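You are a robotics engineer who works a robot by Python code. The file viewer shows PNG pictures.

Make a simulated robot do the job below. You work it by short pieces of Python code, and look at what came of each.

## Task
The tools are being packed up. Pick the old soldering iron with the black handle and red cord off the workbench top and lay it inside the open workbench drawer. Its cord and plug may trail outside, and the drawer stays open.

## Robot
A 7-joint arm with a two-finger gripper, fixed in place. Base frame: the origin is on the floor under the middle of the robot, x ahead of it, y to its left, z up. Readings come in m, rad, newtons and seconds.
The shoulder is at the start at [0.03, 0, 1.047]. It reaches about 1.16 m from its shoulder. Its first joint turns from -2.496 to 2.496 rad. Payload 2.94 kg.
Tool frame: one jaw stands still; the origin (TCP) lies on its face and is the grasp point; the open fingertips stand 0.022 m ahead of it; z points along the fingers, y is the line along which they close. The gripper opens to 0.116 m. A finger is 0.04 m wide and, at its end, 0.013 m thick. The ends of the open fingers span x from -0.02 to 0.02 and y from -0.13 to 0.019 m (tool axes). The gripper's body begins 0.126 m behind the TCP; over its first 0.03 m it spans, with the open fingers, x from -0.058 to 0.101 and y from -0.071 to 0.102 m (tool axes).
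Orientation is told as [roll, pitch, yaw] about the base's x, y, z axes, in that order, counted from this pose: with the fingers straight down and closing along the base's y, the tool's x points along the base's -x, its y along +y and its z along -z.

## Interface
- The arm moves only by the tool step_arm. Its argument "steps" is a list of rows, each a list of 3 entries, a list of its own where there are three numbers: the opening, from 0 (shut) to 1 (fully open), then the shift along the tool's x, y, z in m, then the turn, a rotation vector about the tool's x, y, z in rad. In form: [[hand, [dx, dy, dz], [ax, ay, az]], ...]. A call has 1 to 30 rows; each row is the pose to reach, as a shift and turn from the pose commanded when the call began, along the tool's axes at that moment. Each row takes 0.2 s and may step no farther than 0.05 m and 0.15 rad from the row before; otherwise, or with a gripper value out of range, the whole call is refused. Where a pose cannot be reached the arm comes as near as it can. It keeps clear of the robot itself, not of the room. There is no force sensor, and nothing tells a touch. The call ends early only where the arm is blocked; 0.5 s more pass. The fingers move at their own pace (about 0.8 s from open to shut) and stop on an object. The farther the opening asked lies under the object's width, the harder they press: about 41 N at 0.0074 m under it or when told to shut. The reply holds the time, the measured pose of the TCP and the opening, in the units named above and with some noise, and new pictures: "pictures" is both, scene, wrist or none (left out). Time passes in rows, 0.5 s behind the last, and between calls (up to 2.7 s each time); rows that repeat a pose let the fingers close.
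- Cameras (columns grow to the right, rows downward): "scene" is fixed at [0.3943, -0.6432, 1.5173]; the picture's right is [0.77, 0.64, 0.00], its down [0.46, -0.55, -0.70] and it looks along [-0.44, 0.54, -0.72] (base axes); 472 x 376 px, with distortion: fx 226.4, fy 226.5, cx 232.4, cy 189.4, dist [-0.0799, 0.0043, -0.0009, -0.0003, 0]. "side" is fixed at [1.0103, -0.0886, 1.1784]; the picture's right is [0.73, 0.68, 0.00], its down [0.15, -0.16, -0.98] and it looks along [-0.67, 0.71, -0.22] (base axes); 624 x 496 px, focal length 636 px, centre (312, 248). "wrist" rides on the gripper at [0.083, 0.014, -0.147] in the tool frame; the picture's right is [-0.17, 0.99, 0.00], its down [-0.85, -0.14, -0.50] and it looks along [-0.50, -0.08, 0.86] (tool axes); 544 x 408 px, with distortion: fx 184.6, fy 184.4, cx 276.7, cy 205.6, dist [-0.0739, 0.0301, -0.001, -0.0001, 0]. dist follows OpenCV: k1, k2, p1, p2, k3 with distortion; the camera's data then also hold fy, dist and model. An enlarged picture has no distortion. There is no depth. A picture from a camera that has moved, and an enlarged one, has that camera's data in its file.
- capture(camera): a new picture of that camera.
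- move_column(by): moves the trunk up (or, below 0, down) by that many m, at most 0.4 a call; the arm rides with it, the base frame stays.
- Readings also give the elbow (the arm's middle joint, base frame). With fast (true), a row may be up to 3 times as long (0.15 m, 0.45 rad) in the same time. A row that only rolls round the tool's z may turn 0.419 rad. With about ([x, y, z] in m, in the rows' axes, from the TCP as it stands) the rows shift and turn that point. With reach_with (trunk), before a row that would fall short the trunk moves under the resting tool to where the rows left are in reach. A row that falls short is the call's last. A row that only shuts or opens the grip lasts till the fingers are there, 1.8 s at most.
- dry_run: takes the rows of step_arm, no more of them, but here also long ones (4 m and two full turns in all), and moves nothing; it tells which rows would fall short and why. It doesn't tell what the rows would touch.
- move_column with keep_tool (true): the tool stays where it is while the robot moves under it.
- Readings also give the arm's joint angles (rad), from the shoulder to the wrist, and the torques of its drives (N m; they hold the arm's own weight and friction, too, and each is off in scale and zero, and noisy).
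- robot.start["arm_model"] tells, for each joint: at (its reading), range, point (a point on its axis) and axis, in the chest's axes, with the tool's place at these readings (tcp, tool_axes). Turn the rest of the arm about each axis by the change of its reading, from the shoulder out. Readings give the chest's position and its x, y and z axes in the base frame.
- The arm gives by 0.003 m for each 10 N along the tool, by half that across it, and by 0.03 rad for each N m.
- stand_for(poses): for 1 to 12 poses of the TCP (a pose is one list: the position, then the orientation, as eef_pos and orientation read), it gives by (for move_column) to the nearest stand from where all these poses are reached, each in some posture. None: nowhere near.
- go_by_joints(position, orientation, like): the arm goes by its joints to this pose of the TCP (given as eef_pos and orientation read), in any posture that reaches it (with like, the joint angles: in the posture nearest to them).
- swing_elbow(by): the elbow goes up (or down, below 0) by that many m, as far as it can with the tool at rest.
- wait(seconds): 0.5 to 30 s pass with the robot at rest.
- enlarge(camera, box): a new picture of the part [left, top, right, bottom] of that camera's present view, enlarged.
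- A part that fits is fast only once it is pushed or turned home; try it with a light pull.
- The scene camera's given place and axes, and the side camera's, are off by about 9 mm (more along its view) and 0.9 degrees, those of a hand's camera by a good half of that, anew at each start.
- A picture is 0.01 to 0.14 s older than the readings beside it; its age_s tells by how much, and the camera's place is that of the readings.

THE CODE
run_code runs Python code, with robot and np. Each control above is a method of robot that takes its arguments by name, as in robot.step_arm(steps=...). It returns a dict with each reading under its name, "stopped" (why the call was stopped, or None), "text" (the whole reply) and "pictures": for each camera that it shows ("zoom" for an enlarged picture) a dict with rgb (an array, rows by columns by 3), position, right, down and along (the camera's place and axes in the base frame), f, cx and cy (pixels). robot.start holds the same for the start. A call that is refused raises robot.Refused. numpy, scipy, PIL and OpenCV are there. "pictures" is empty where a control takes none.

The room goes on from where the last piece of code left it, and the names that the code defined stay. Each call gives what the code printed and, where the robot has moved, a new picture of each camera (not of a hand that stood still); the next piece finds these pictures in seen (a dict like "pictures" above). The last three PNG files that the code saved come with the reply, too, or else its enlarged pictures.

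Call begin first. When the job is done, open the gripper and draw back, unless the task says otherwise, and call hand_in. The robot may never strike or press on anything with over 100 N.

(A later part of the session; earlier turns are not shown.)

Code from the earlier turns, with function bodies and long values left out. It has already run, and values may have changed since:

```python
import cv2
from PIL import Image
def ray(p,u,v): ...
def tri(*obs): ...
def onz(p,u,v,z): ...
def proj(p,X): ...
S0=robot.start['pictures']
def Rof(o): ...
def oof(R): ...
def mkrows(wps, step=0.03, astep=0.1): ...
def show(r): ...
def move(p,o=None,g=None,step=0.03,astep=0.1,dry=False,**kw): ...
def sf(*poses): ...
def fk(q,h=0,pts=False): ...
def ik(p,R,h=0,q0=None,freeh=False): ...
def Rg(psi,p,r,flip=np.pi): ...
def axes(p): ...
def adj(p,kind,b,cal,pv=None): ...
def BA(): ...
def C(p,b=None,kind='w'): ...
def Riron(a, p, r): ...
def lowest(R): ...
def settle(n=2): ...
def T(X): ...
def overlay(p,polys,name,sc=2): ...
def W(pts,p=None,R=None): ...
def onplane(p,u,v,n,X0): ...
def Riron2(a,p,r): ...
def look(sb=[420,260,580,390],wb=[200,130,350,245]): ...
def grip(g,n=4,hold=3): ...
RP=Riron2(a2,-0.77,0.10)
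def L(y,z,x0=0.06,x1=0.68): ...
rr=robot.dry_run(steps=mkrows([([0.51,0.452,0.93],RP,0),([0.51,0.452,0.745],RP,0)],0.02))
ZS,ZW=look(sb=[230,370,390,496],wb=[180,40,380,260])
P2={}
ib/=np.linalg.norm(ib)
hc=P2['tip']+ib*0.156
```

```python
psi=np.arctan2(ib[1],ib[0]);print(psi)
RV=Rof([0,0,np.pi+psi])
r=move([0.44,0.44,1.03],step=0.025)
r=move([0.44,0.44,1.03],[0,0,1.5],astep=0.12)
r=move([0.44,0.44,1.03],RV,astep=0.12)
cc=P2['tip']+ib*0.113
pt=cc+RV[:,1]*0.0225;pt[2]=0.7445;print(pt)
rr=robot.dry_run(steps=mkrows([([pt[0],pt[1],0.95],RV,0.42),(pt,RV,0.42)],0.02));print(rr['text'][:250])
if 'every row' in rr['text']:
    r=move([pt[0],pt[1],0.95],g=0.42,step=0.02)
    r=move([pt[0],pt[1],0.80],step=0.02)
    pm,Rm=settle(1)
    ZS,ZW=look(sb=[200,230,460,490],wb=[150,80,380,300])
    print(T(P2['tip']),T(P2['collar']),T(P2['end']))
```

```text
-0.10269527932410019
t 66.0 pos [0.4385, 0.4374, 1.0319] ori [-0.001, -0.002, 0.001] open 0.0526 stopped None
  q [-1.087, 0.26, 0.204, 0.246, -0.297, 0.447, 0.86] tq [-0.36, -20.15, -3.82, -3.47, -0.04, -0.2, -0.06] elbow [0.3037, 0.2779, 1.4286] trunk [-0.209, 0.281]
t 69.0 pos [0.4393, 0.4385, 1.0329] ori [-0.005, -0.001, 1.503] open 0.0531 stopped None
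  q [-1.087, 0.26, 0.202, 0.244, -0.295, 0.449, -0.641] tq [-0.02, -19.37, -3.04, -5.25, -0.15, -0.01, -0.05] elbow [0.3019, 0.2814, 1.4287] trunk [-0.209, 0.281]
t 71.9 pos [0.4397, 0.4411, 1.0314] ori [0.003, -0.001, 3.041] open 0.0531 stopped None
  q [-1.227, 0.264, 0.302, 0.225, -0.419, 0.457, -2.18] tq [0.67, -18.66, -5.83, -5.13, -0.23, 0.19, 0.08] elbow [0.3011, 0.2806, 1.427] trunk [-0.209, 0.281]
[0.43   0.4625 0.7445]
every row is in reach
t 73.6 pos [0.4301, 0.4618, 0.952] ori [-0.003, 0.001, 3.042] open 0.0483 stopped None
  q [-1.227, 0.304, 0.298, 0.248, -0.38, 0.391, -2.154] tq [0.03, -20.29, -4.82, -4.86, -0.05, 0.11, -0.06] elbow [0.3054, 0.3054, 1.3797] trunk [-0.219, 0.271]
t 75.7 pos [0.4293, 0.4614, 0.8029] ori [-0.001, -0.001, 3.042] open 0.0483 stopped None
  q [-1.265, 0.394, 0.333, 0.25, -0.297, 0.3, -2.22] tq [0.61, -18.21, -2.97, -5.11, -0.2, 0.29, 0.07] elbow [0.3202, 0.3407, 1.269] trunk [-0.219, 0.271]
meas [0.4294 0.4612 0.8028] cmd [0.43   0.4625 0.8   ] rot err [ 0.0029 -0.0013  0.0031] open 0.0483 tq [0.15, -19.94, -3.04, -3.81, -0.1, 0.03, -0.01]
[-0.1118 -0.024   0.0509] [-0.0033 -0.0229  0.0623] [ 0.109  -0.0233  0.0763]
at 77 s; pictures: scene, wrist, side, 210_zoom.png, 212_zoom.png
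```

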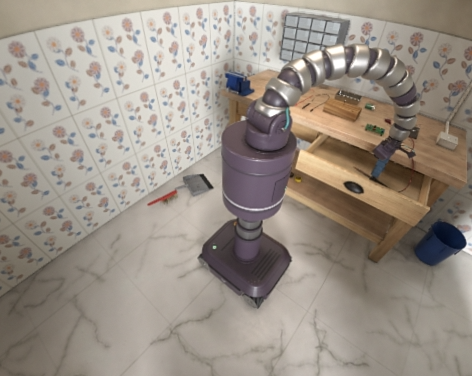

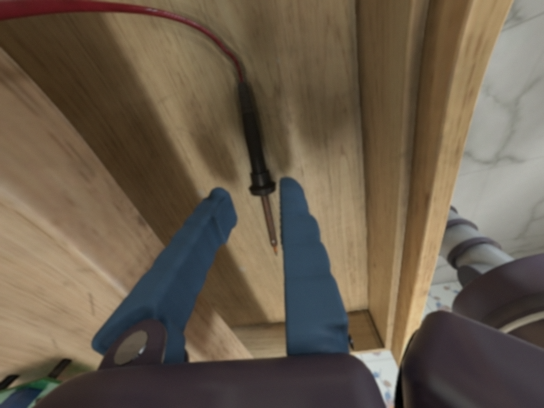

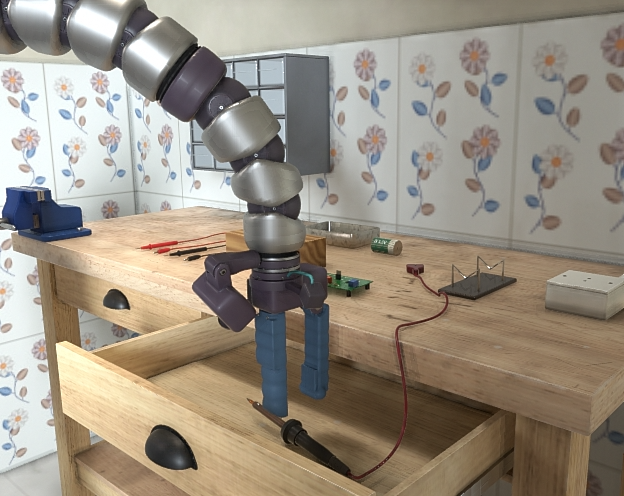

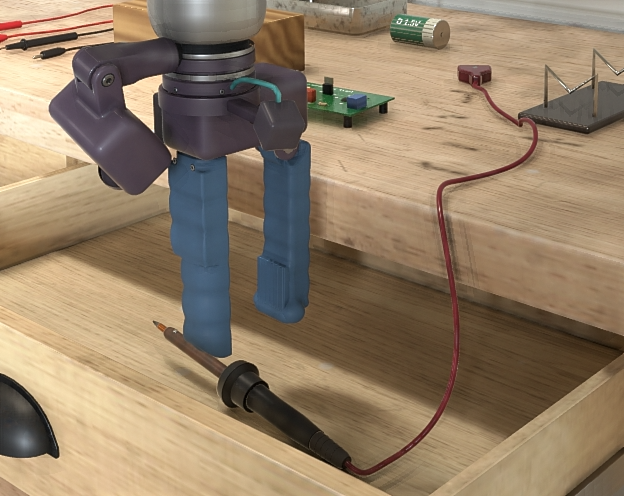

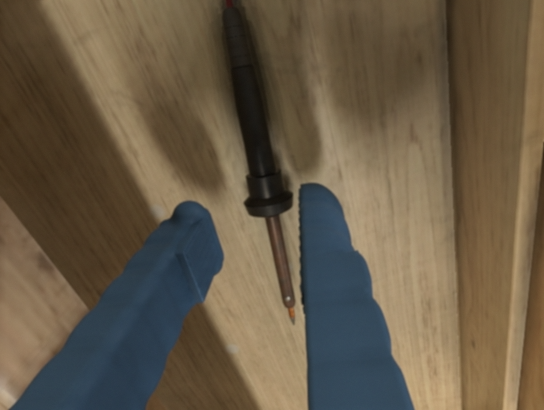

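```python
r=move([0.43,0.4635,0.76],step=0.01)
r=move([0.43,0.4640,0.7435],step=0.004)
pm,Rm=settle(1)
ZS,ZW=look(sb=[200,300,400,480],wb=[170,100,360,280])
print(T(P2['tip']),T(P2['collar']),T(P2['end']))
```

```text
t 78.1 pos [0.4319, 0.4627, 0.7626] ori [-0.003, 0.001, 3.042] open 0.0483 stopped None
  q [-1.257, 0.428, 0.319, 0.241, -0.222, 0.283, -2.257] tq [0.25, -19.95, -2.14, -4.18, -0.14, 0.1, 0.09] elbow [0.3224, 0.3493, 1.236] trunk [-0.219, 0.271]
t 79.3 pos [0.4289, 0.4616, 0.7462] ori [-0.001, 0.001, 3.042] open 0.0483 stopped None
  q [-1.251, 0.442, 0.311, 0.237, -0.19, 0.276, -2.269] tq [0.62, -20.7, -2.17, -4.09, -0.11, 0.17, -0.08] elbow [0.3195, 0.353, 1.2241] trunk [-0.219, 0.271]
meas [0.4287 0.4617 0.7466] cmd [0.43   0.464  0.7435] rot err [ 0.0029 -0.0013  0.0031] open 0.0483 tq [-0.17, -20.21, -1.55, -3.47, -0.14, -0.03, 0.01]
[-0.111  -0.0238 -0.0053] [-0.0025 -0.0226  0.0061] [ 0.1098 -0.023   0.0201]
at 80 s; pictures: scene, wrist, side, 218_zoom.png, 220_zoom.png
```

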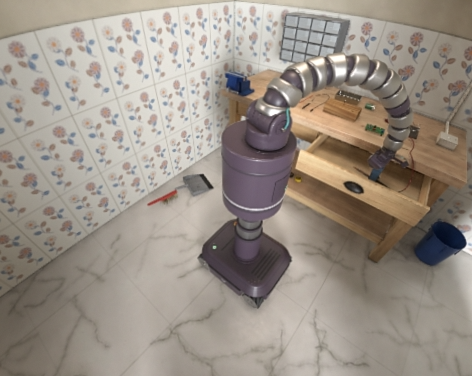

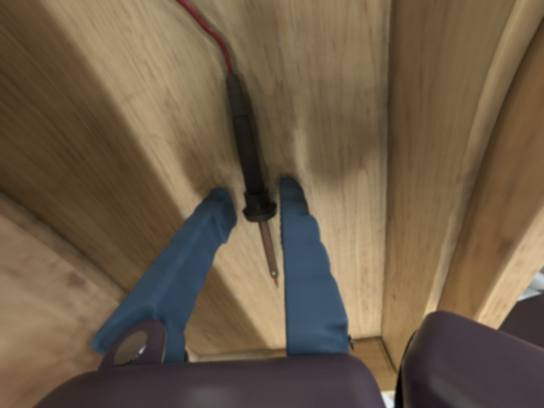

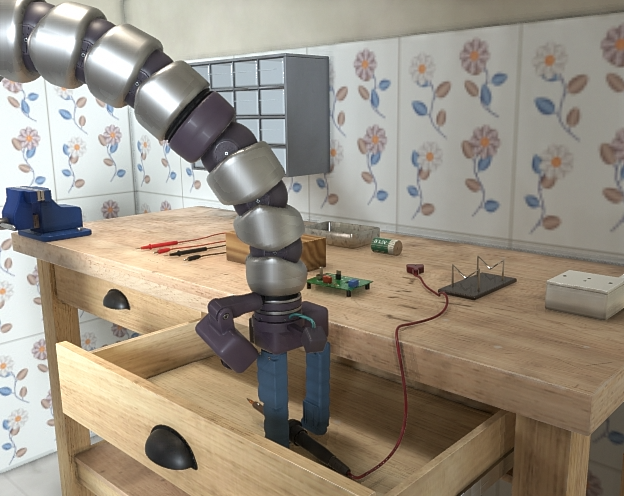

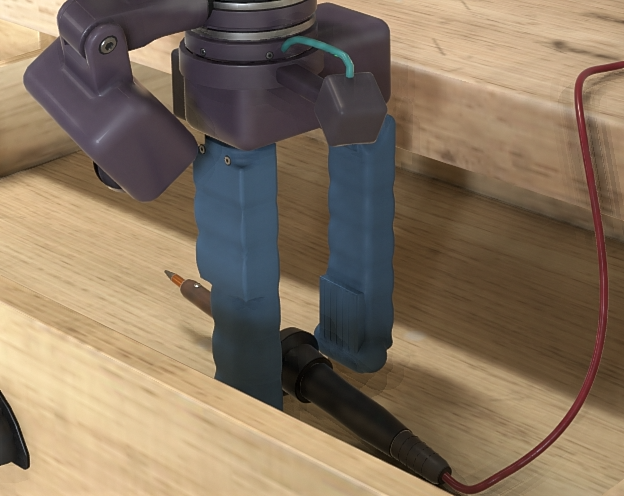

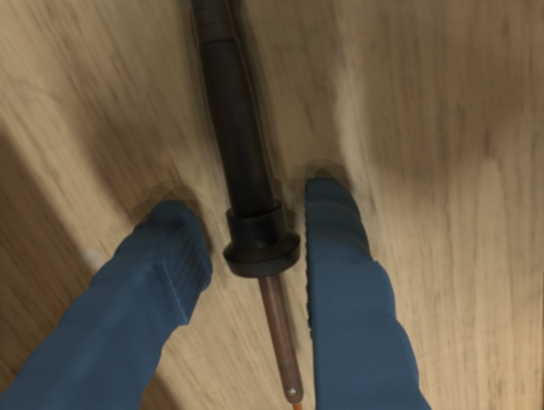

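```python
r=move([0.43,0.467,0.742],step=0.002)
r=grip(0.23,n=5)
pm,Rm=settle(1);pg2=pm.copy()
tT=[T(P2[k]) for k in ('tip','collar','end')];print(tT)
if 0.030<r['opening']<0.04:
    r=move([0.43,0.465,0.762],step=0.005)
    pm,Rm=settle(1)
ZS,ZW=look(sb=[200,330,400,490],wb=[170,60,360,300])
overlay(ZS,[(W([tT[0],tT[2]]),'lime')],'o1.png',1);overlay(ZW,[(W([tT[0],tT[2]]),'lime')],'o2.png',1)
```

```text
t 81.2 pos [0.4292, 0.4662, 0.7446] ori [-0.003, 0.001, 3.042] open 0.0483 stopped None
  q [-1.253, 0.445, 0.307, 0.234, -0.178, 0.278, -2.269] tq [0.14, -20.75, -2.06, -4.31, -0.18, -0.01, -0.03] elbow [0.3191, 0.3566, 1.223] trunk [-0.219, 0.271]
t 83.9 pos [0.4292, 0.4661, 0.7444] ori [0.001, -0.006, 3.043] open 0.033 stopped None
  q [-1.295, 0.456, 0.333, 0.22, -0.164, 0.288, -2.297] tq [0.41, -21.39, -2.56, -4.2, -0.08, 0.02, -0.1] elbow [0.3189, 0.359, 1.216] trunk [-0.219, 0.271]
meas [0.4293 0.466  0.7444] cmd [0.43  0.467 0.742] rot err [-0.0004  0.0061  0.0041] open 0.033 tq [-0.07, -21.24, -1.81, -4.41, -0.14, 0.02, 0.0]
[array([-0.1112, -0.0195, -0.0068]), array([-0.0026, -0.0183,  0.0038]), array([ 0.1098, -0.0186,  0.0171])]
t 86.3 pos [0.4303, 0.464, 0.765] ori [0.002, -0.006, 3.043] open 0.033 stopped None
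  q [-1.283, 0.436, 0.332, 0.229, -0.204, 0.293, -2.274] tq [-0.57, -20.38, -2.34, -4.47, -0.21, -0.11, 0.07] elbow [0.3197, 0.3537, 1.2342] trunk [-0.223, 0.267]
meas [0.4302 0.464  0.7649] cmd [0.43  0.465 0.762] rot err [-0.0014  0.0062  0.0041] open 0.033 tq [0.04, -21.59, -1.81, -4.61, -0.05, -0.02, 0.0]
at 87 s; pictures: scene, wrist, side, o1.png, o2.png
```

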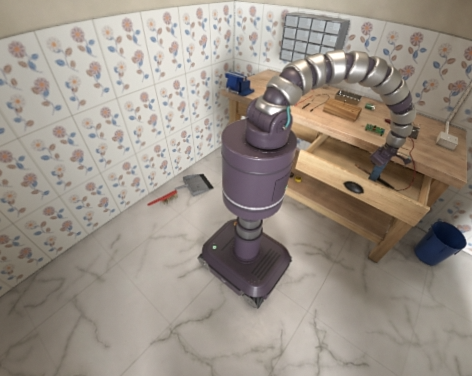

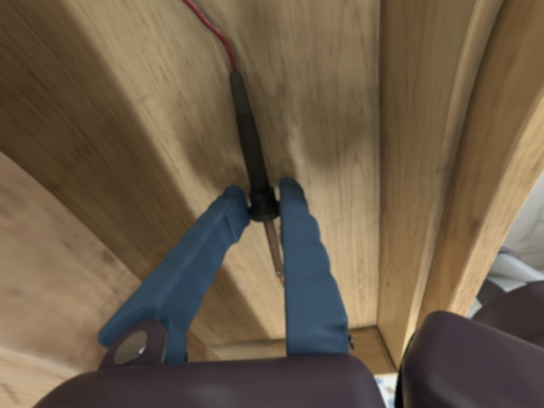

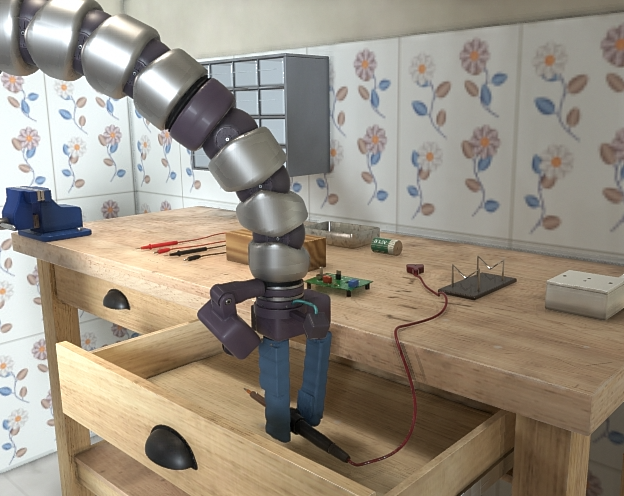

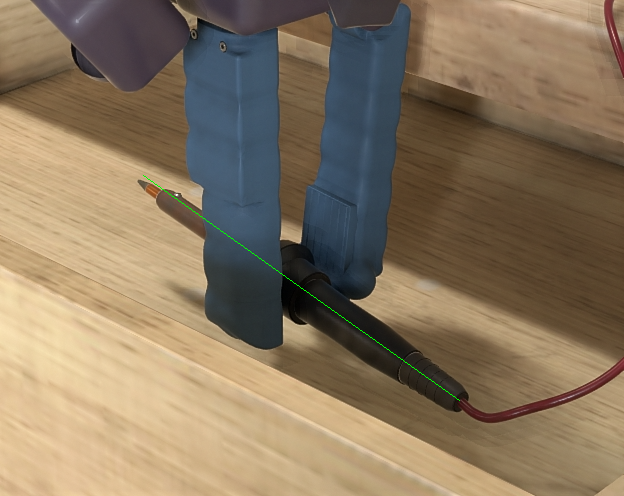

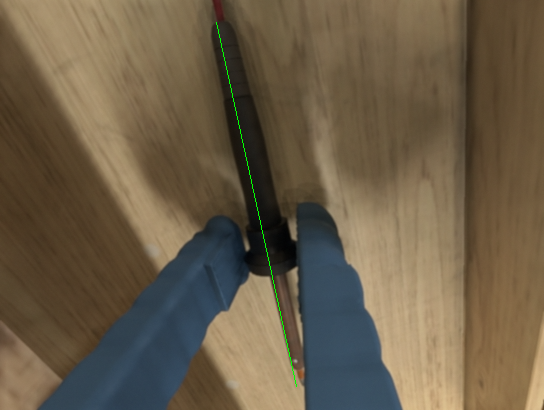

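```python
r=move([0.43,0.460,0.750],step=0.004)
r=move([0.43,0.460,0.742],step=0.002)
pm,Rm=settle(1)
r=grip(0.43,n=6,hold=2)
r=move([0.43,0.456,0.7435],step=0.002)
pm,Rm=settle(1)
ZS,ZW=look(sb=[200,330,400,490],wb=[170,60,360,300])
```

```text
t 88.4 pos [0.429, 0.4585, 0.7508] ori [-0.001, -0.002, 3.042] open 0.033 stopped None
  q [-1.274, 0.44, 0.333, 0.237, -0.206, 0.276, -2.278] tq [-0.54, -20.88, -2.4, -5.36, -0.09, 0.12, -0.02] elbow [0.3244, 0.3487, 1.2274] trunk [-0.223, 0.267]
t 89.7 pos [0.4301, 0.4601, 0.7439] ori [-0.001, -0.002, 3.042] open 0.033 stopped None
  q [-1.271, 0.447, 0.326, 0.234, -0.188, 0.274, -2.285] tq [0.55, -21.45, -1.75, -4.89, -0.16, 0.23, -0.01] elbow [0.3215, 0.3557, 1.222] trunk [-0.223, 0.267]
meas [0.4299 0.4597 0.7438] cmd [0.43  0.46  0.742] rot err [0.0012 0.0019 0.0031] open 0.033 tq [0.06, -20.61, -2.06, -4.53, -0.13, 0.0, -0.02]
t 92.9 pos [0.4284, 0.4589, 0.745] ori [0.001, -0.002, 3.042] open 0.0504 stopped None
  q [-1.269, 0.447, 0.325, 0.234, -0.187, 0.276, -2.285] tq [0.01, -20.14, -2.04, -3.61, -0.02, 0.08, 0.01] elbow [0.3209, 0.3541, 1.221] trunk [-0.223, 0.267]
t 94.0 pos [0.4304, 0.4545, 0.7466] ori [0.001, -0.002, 3.042] open 0.0504 stopped None
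  q [-1.264, 0.442, 0.328, 0.241, -0.204, 0.271, -2.281] tq [0.24, -19.88, -2.25, -3.15, 0.0, -0.02, -0.06] elbow [0.3227, 0.3481, 1.2234] trunk [-0.223, 0.267]
meas [0.4304 0.4547 0.7467] cmd [0.43   0.456  0.7435] rot err [-0.0008  0.0021  0.0031] open 0.0504 tq [0.15, -19.57, -2.31, -3.57, -0.1, 0.0, -0.08]
at 95 s; pictures: scene, wrist, side, 241_zoom.png, 243_zoom.png
```

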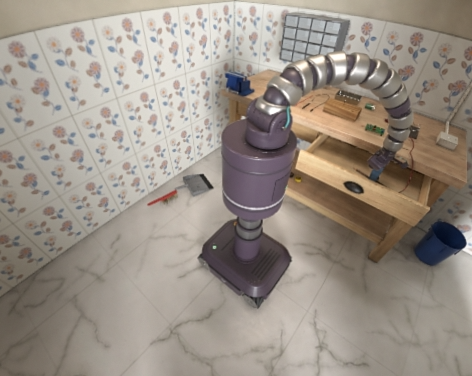

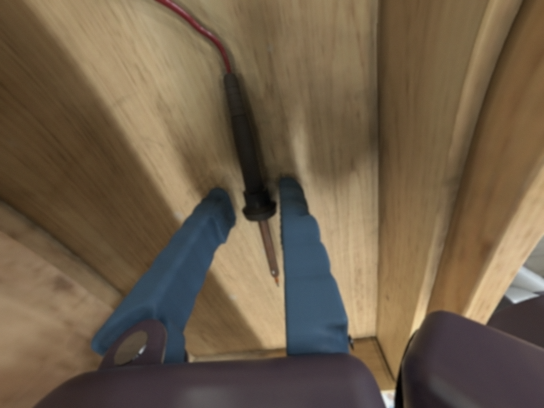

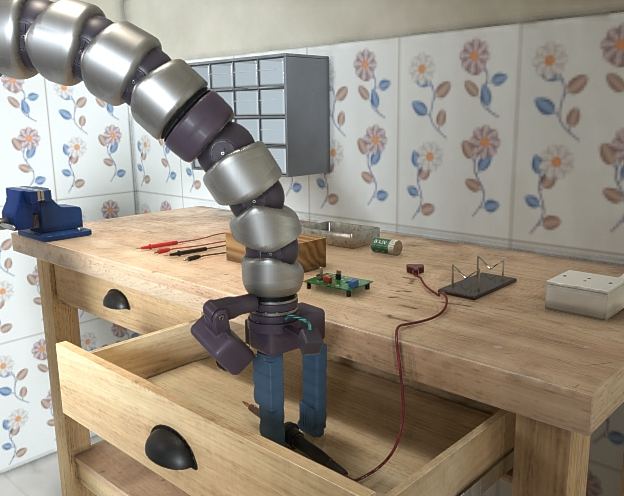

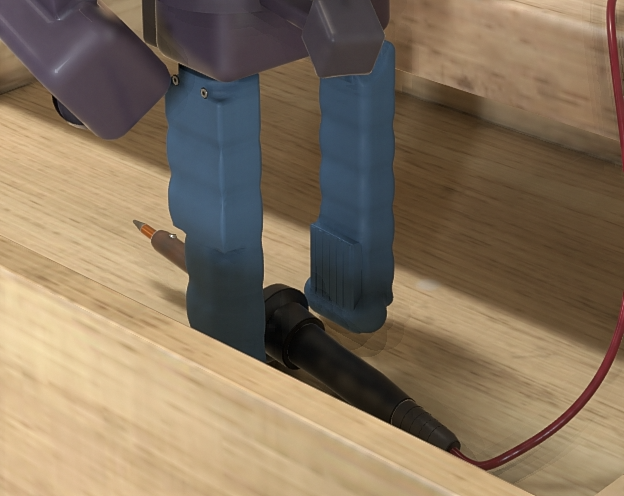

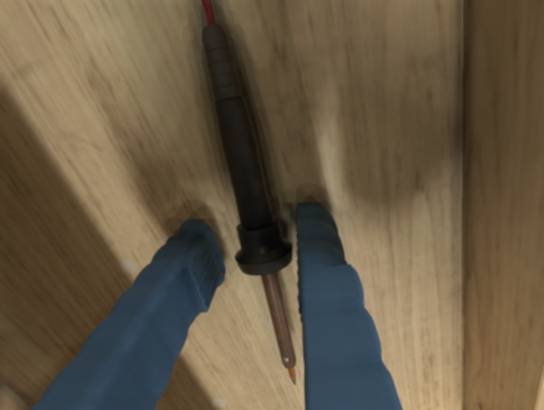

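```python
r=move([0.43,0.455,0.80],step=0.01)
r=move([0.43,0.45,1.0],step=0.025)
r=move([0.42,0.42,1.10],g=1.0,step=0.025)
s1=robot.capture(camera='side')['pictures']['side']
robot.wait(seconds=6)
s2=robot.capture(camera='side')['pictures']['side']
def dif(a,b):
    a=cv2.GaussianBlur(a['rgb'].astype(np.float32),(0,0),1);b=cv2.GaussianBlur(b['rgb'].astype(np.float32),(0,0),1)
    return np.clip(np.abs(a-b*a.mean()/b.mean())*3,0,255).astype(np.uint8)
Image.fromarray(np.hstack([dif(S0['side'],s2),dif(s1,s2)])).save('o1.png')
ZS,ZW=look(sb=[200,230,540,496],wb=[130,0,400,260])
Image.fromarray(ZS['rgb']).save('o2.png');Image.fromarray(ZW['rgb']).save('o3.png')
```

```text
t 96.6 pos [0.4305, 0.4547, 0.8013] ori [0.001, -0.002, 3.042] open 0.0504 stopped None
  q [-1.267, 0.393, 0.344, 0.255, -0.316, 0.295, -2.222] tq [-0.14, -20.3, -3.68, -3.5, -0.07, 0.0, -0.05] elbow [0.3214, 0.3363, 1.2688] trunk [-0.223, 0.267]
t 98.8 pos [0.4313, 0.4477, 1.0031] ori [-0.001, -0.002, 3.042] open 0.0504 stopped None
  q [-1.175, 0.272, 0.265, 0.255, -0.37, 0.417, -2.152] tq [-0.25, -21.83, -4.37, -2.14, -0.04, -0.68, -0.02] elbow [0.3023, 0.2907, 1.4148] trunk [-0.223, 0.267]
t 100.4 pos [0.4192, 0.4184, 1.1042] ori [0.002, -0.003, 3.033] open 0.1161 stopped None
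  q [-1.279, 0.209, 0.33, 0.234, -0.518, 0.492, -2.126] tq [0.72, -16.91, -6.88, -6.11, -0.21, 0.11, -0.07] elbow [0.2831, 0.2439, 1.4788] trunk [-0.223, 0.267]
at 106 s; pictures: scene, wrist, side, o1.png, o2.png, o3.png
```

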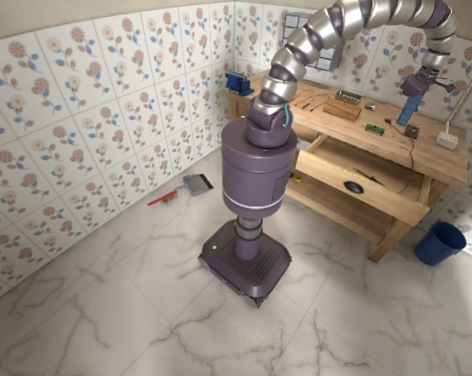

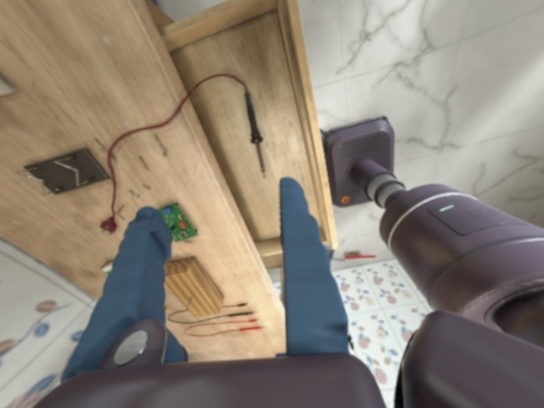

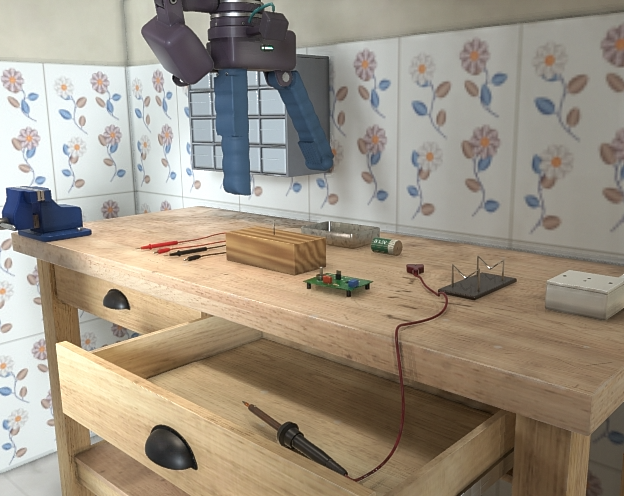

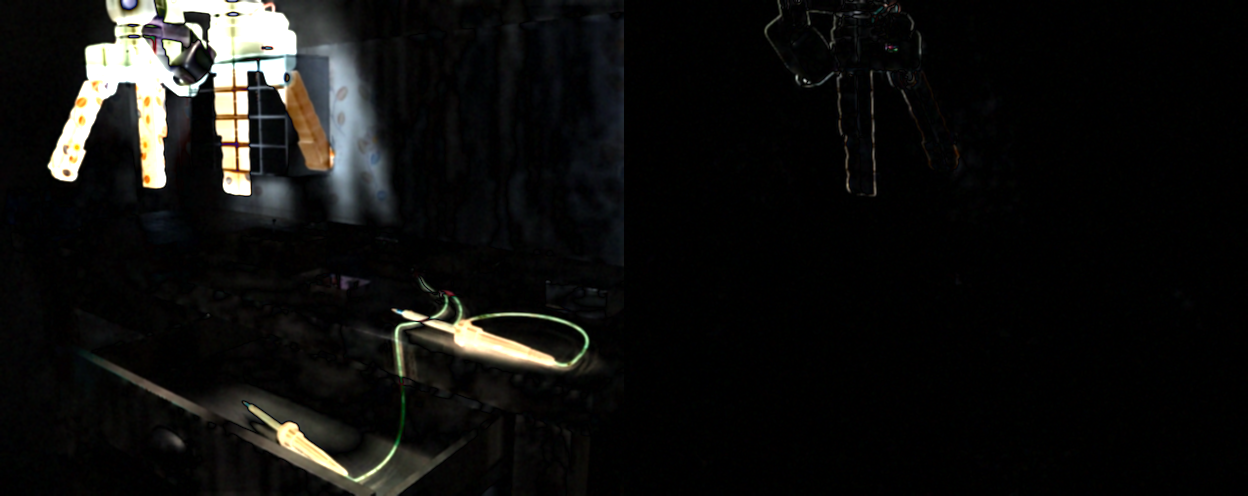

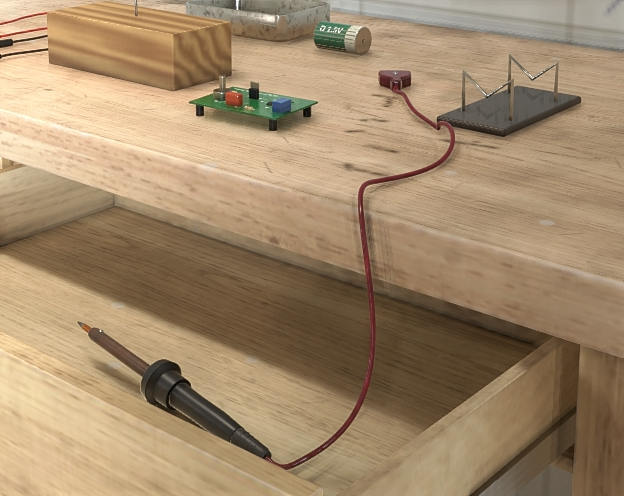

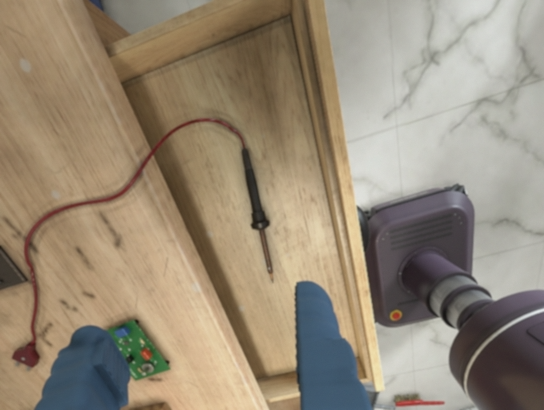

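Request:
hand_in()

```text
Handed in.
```

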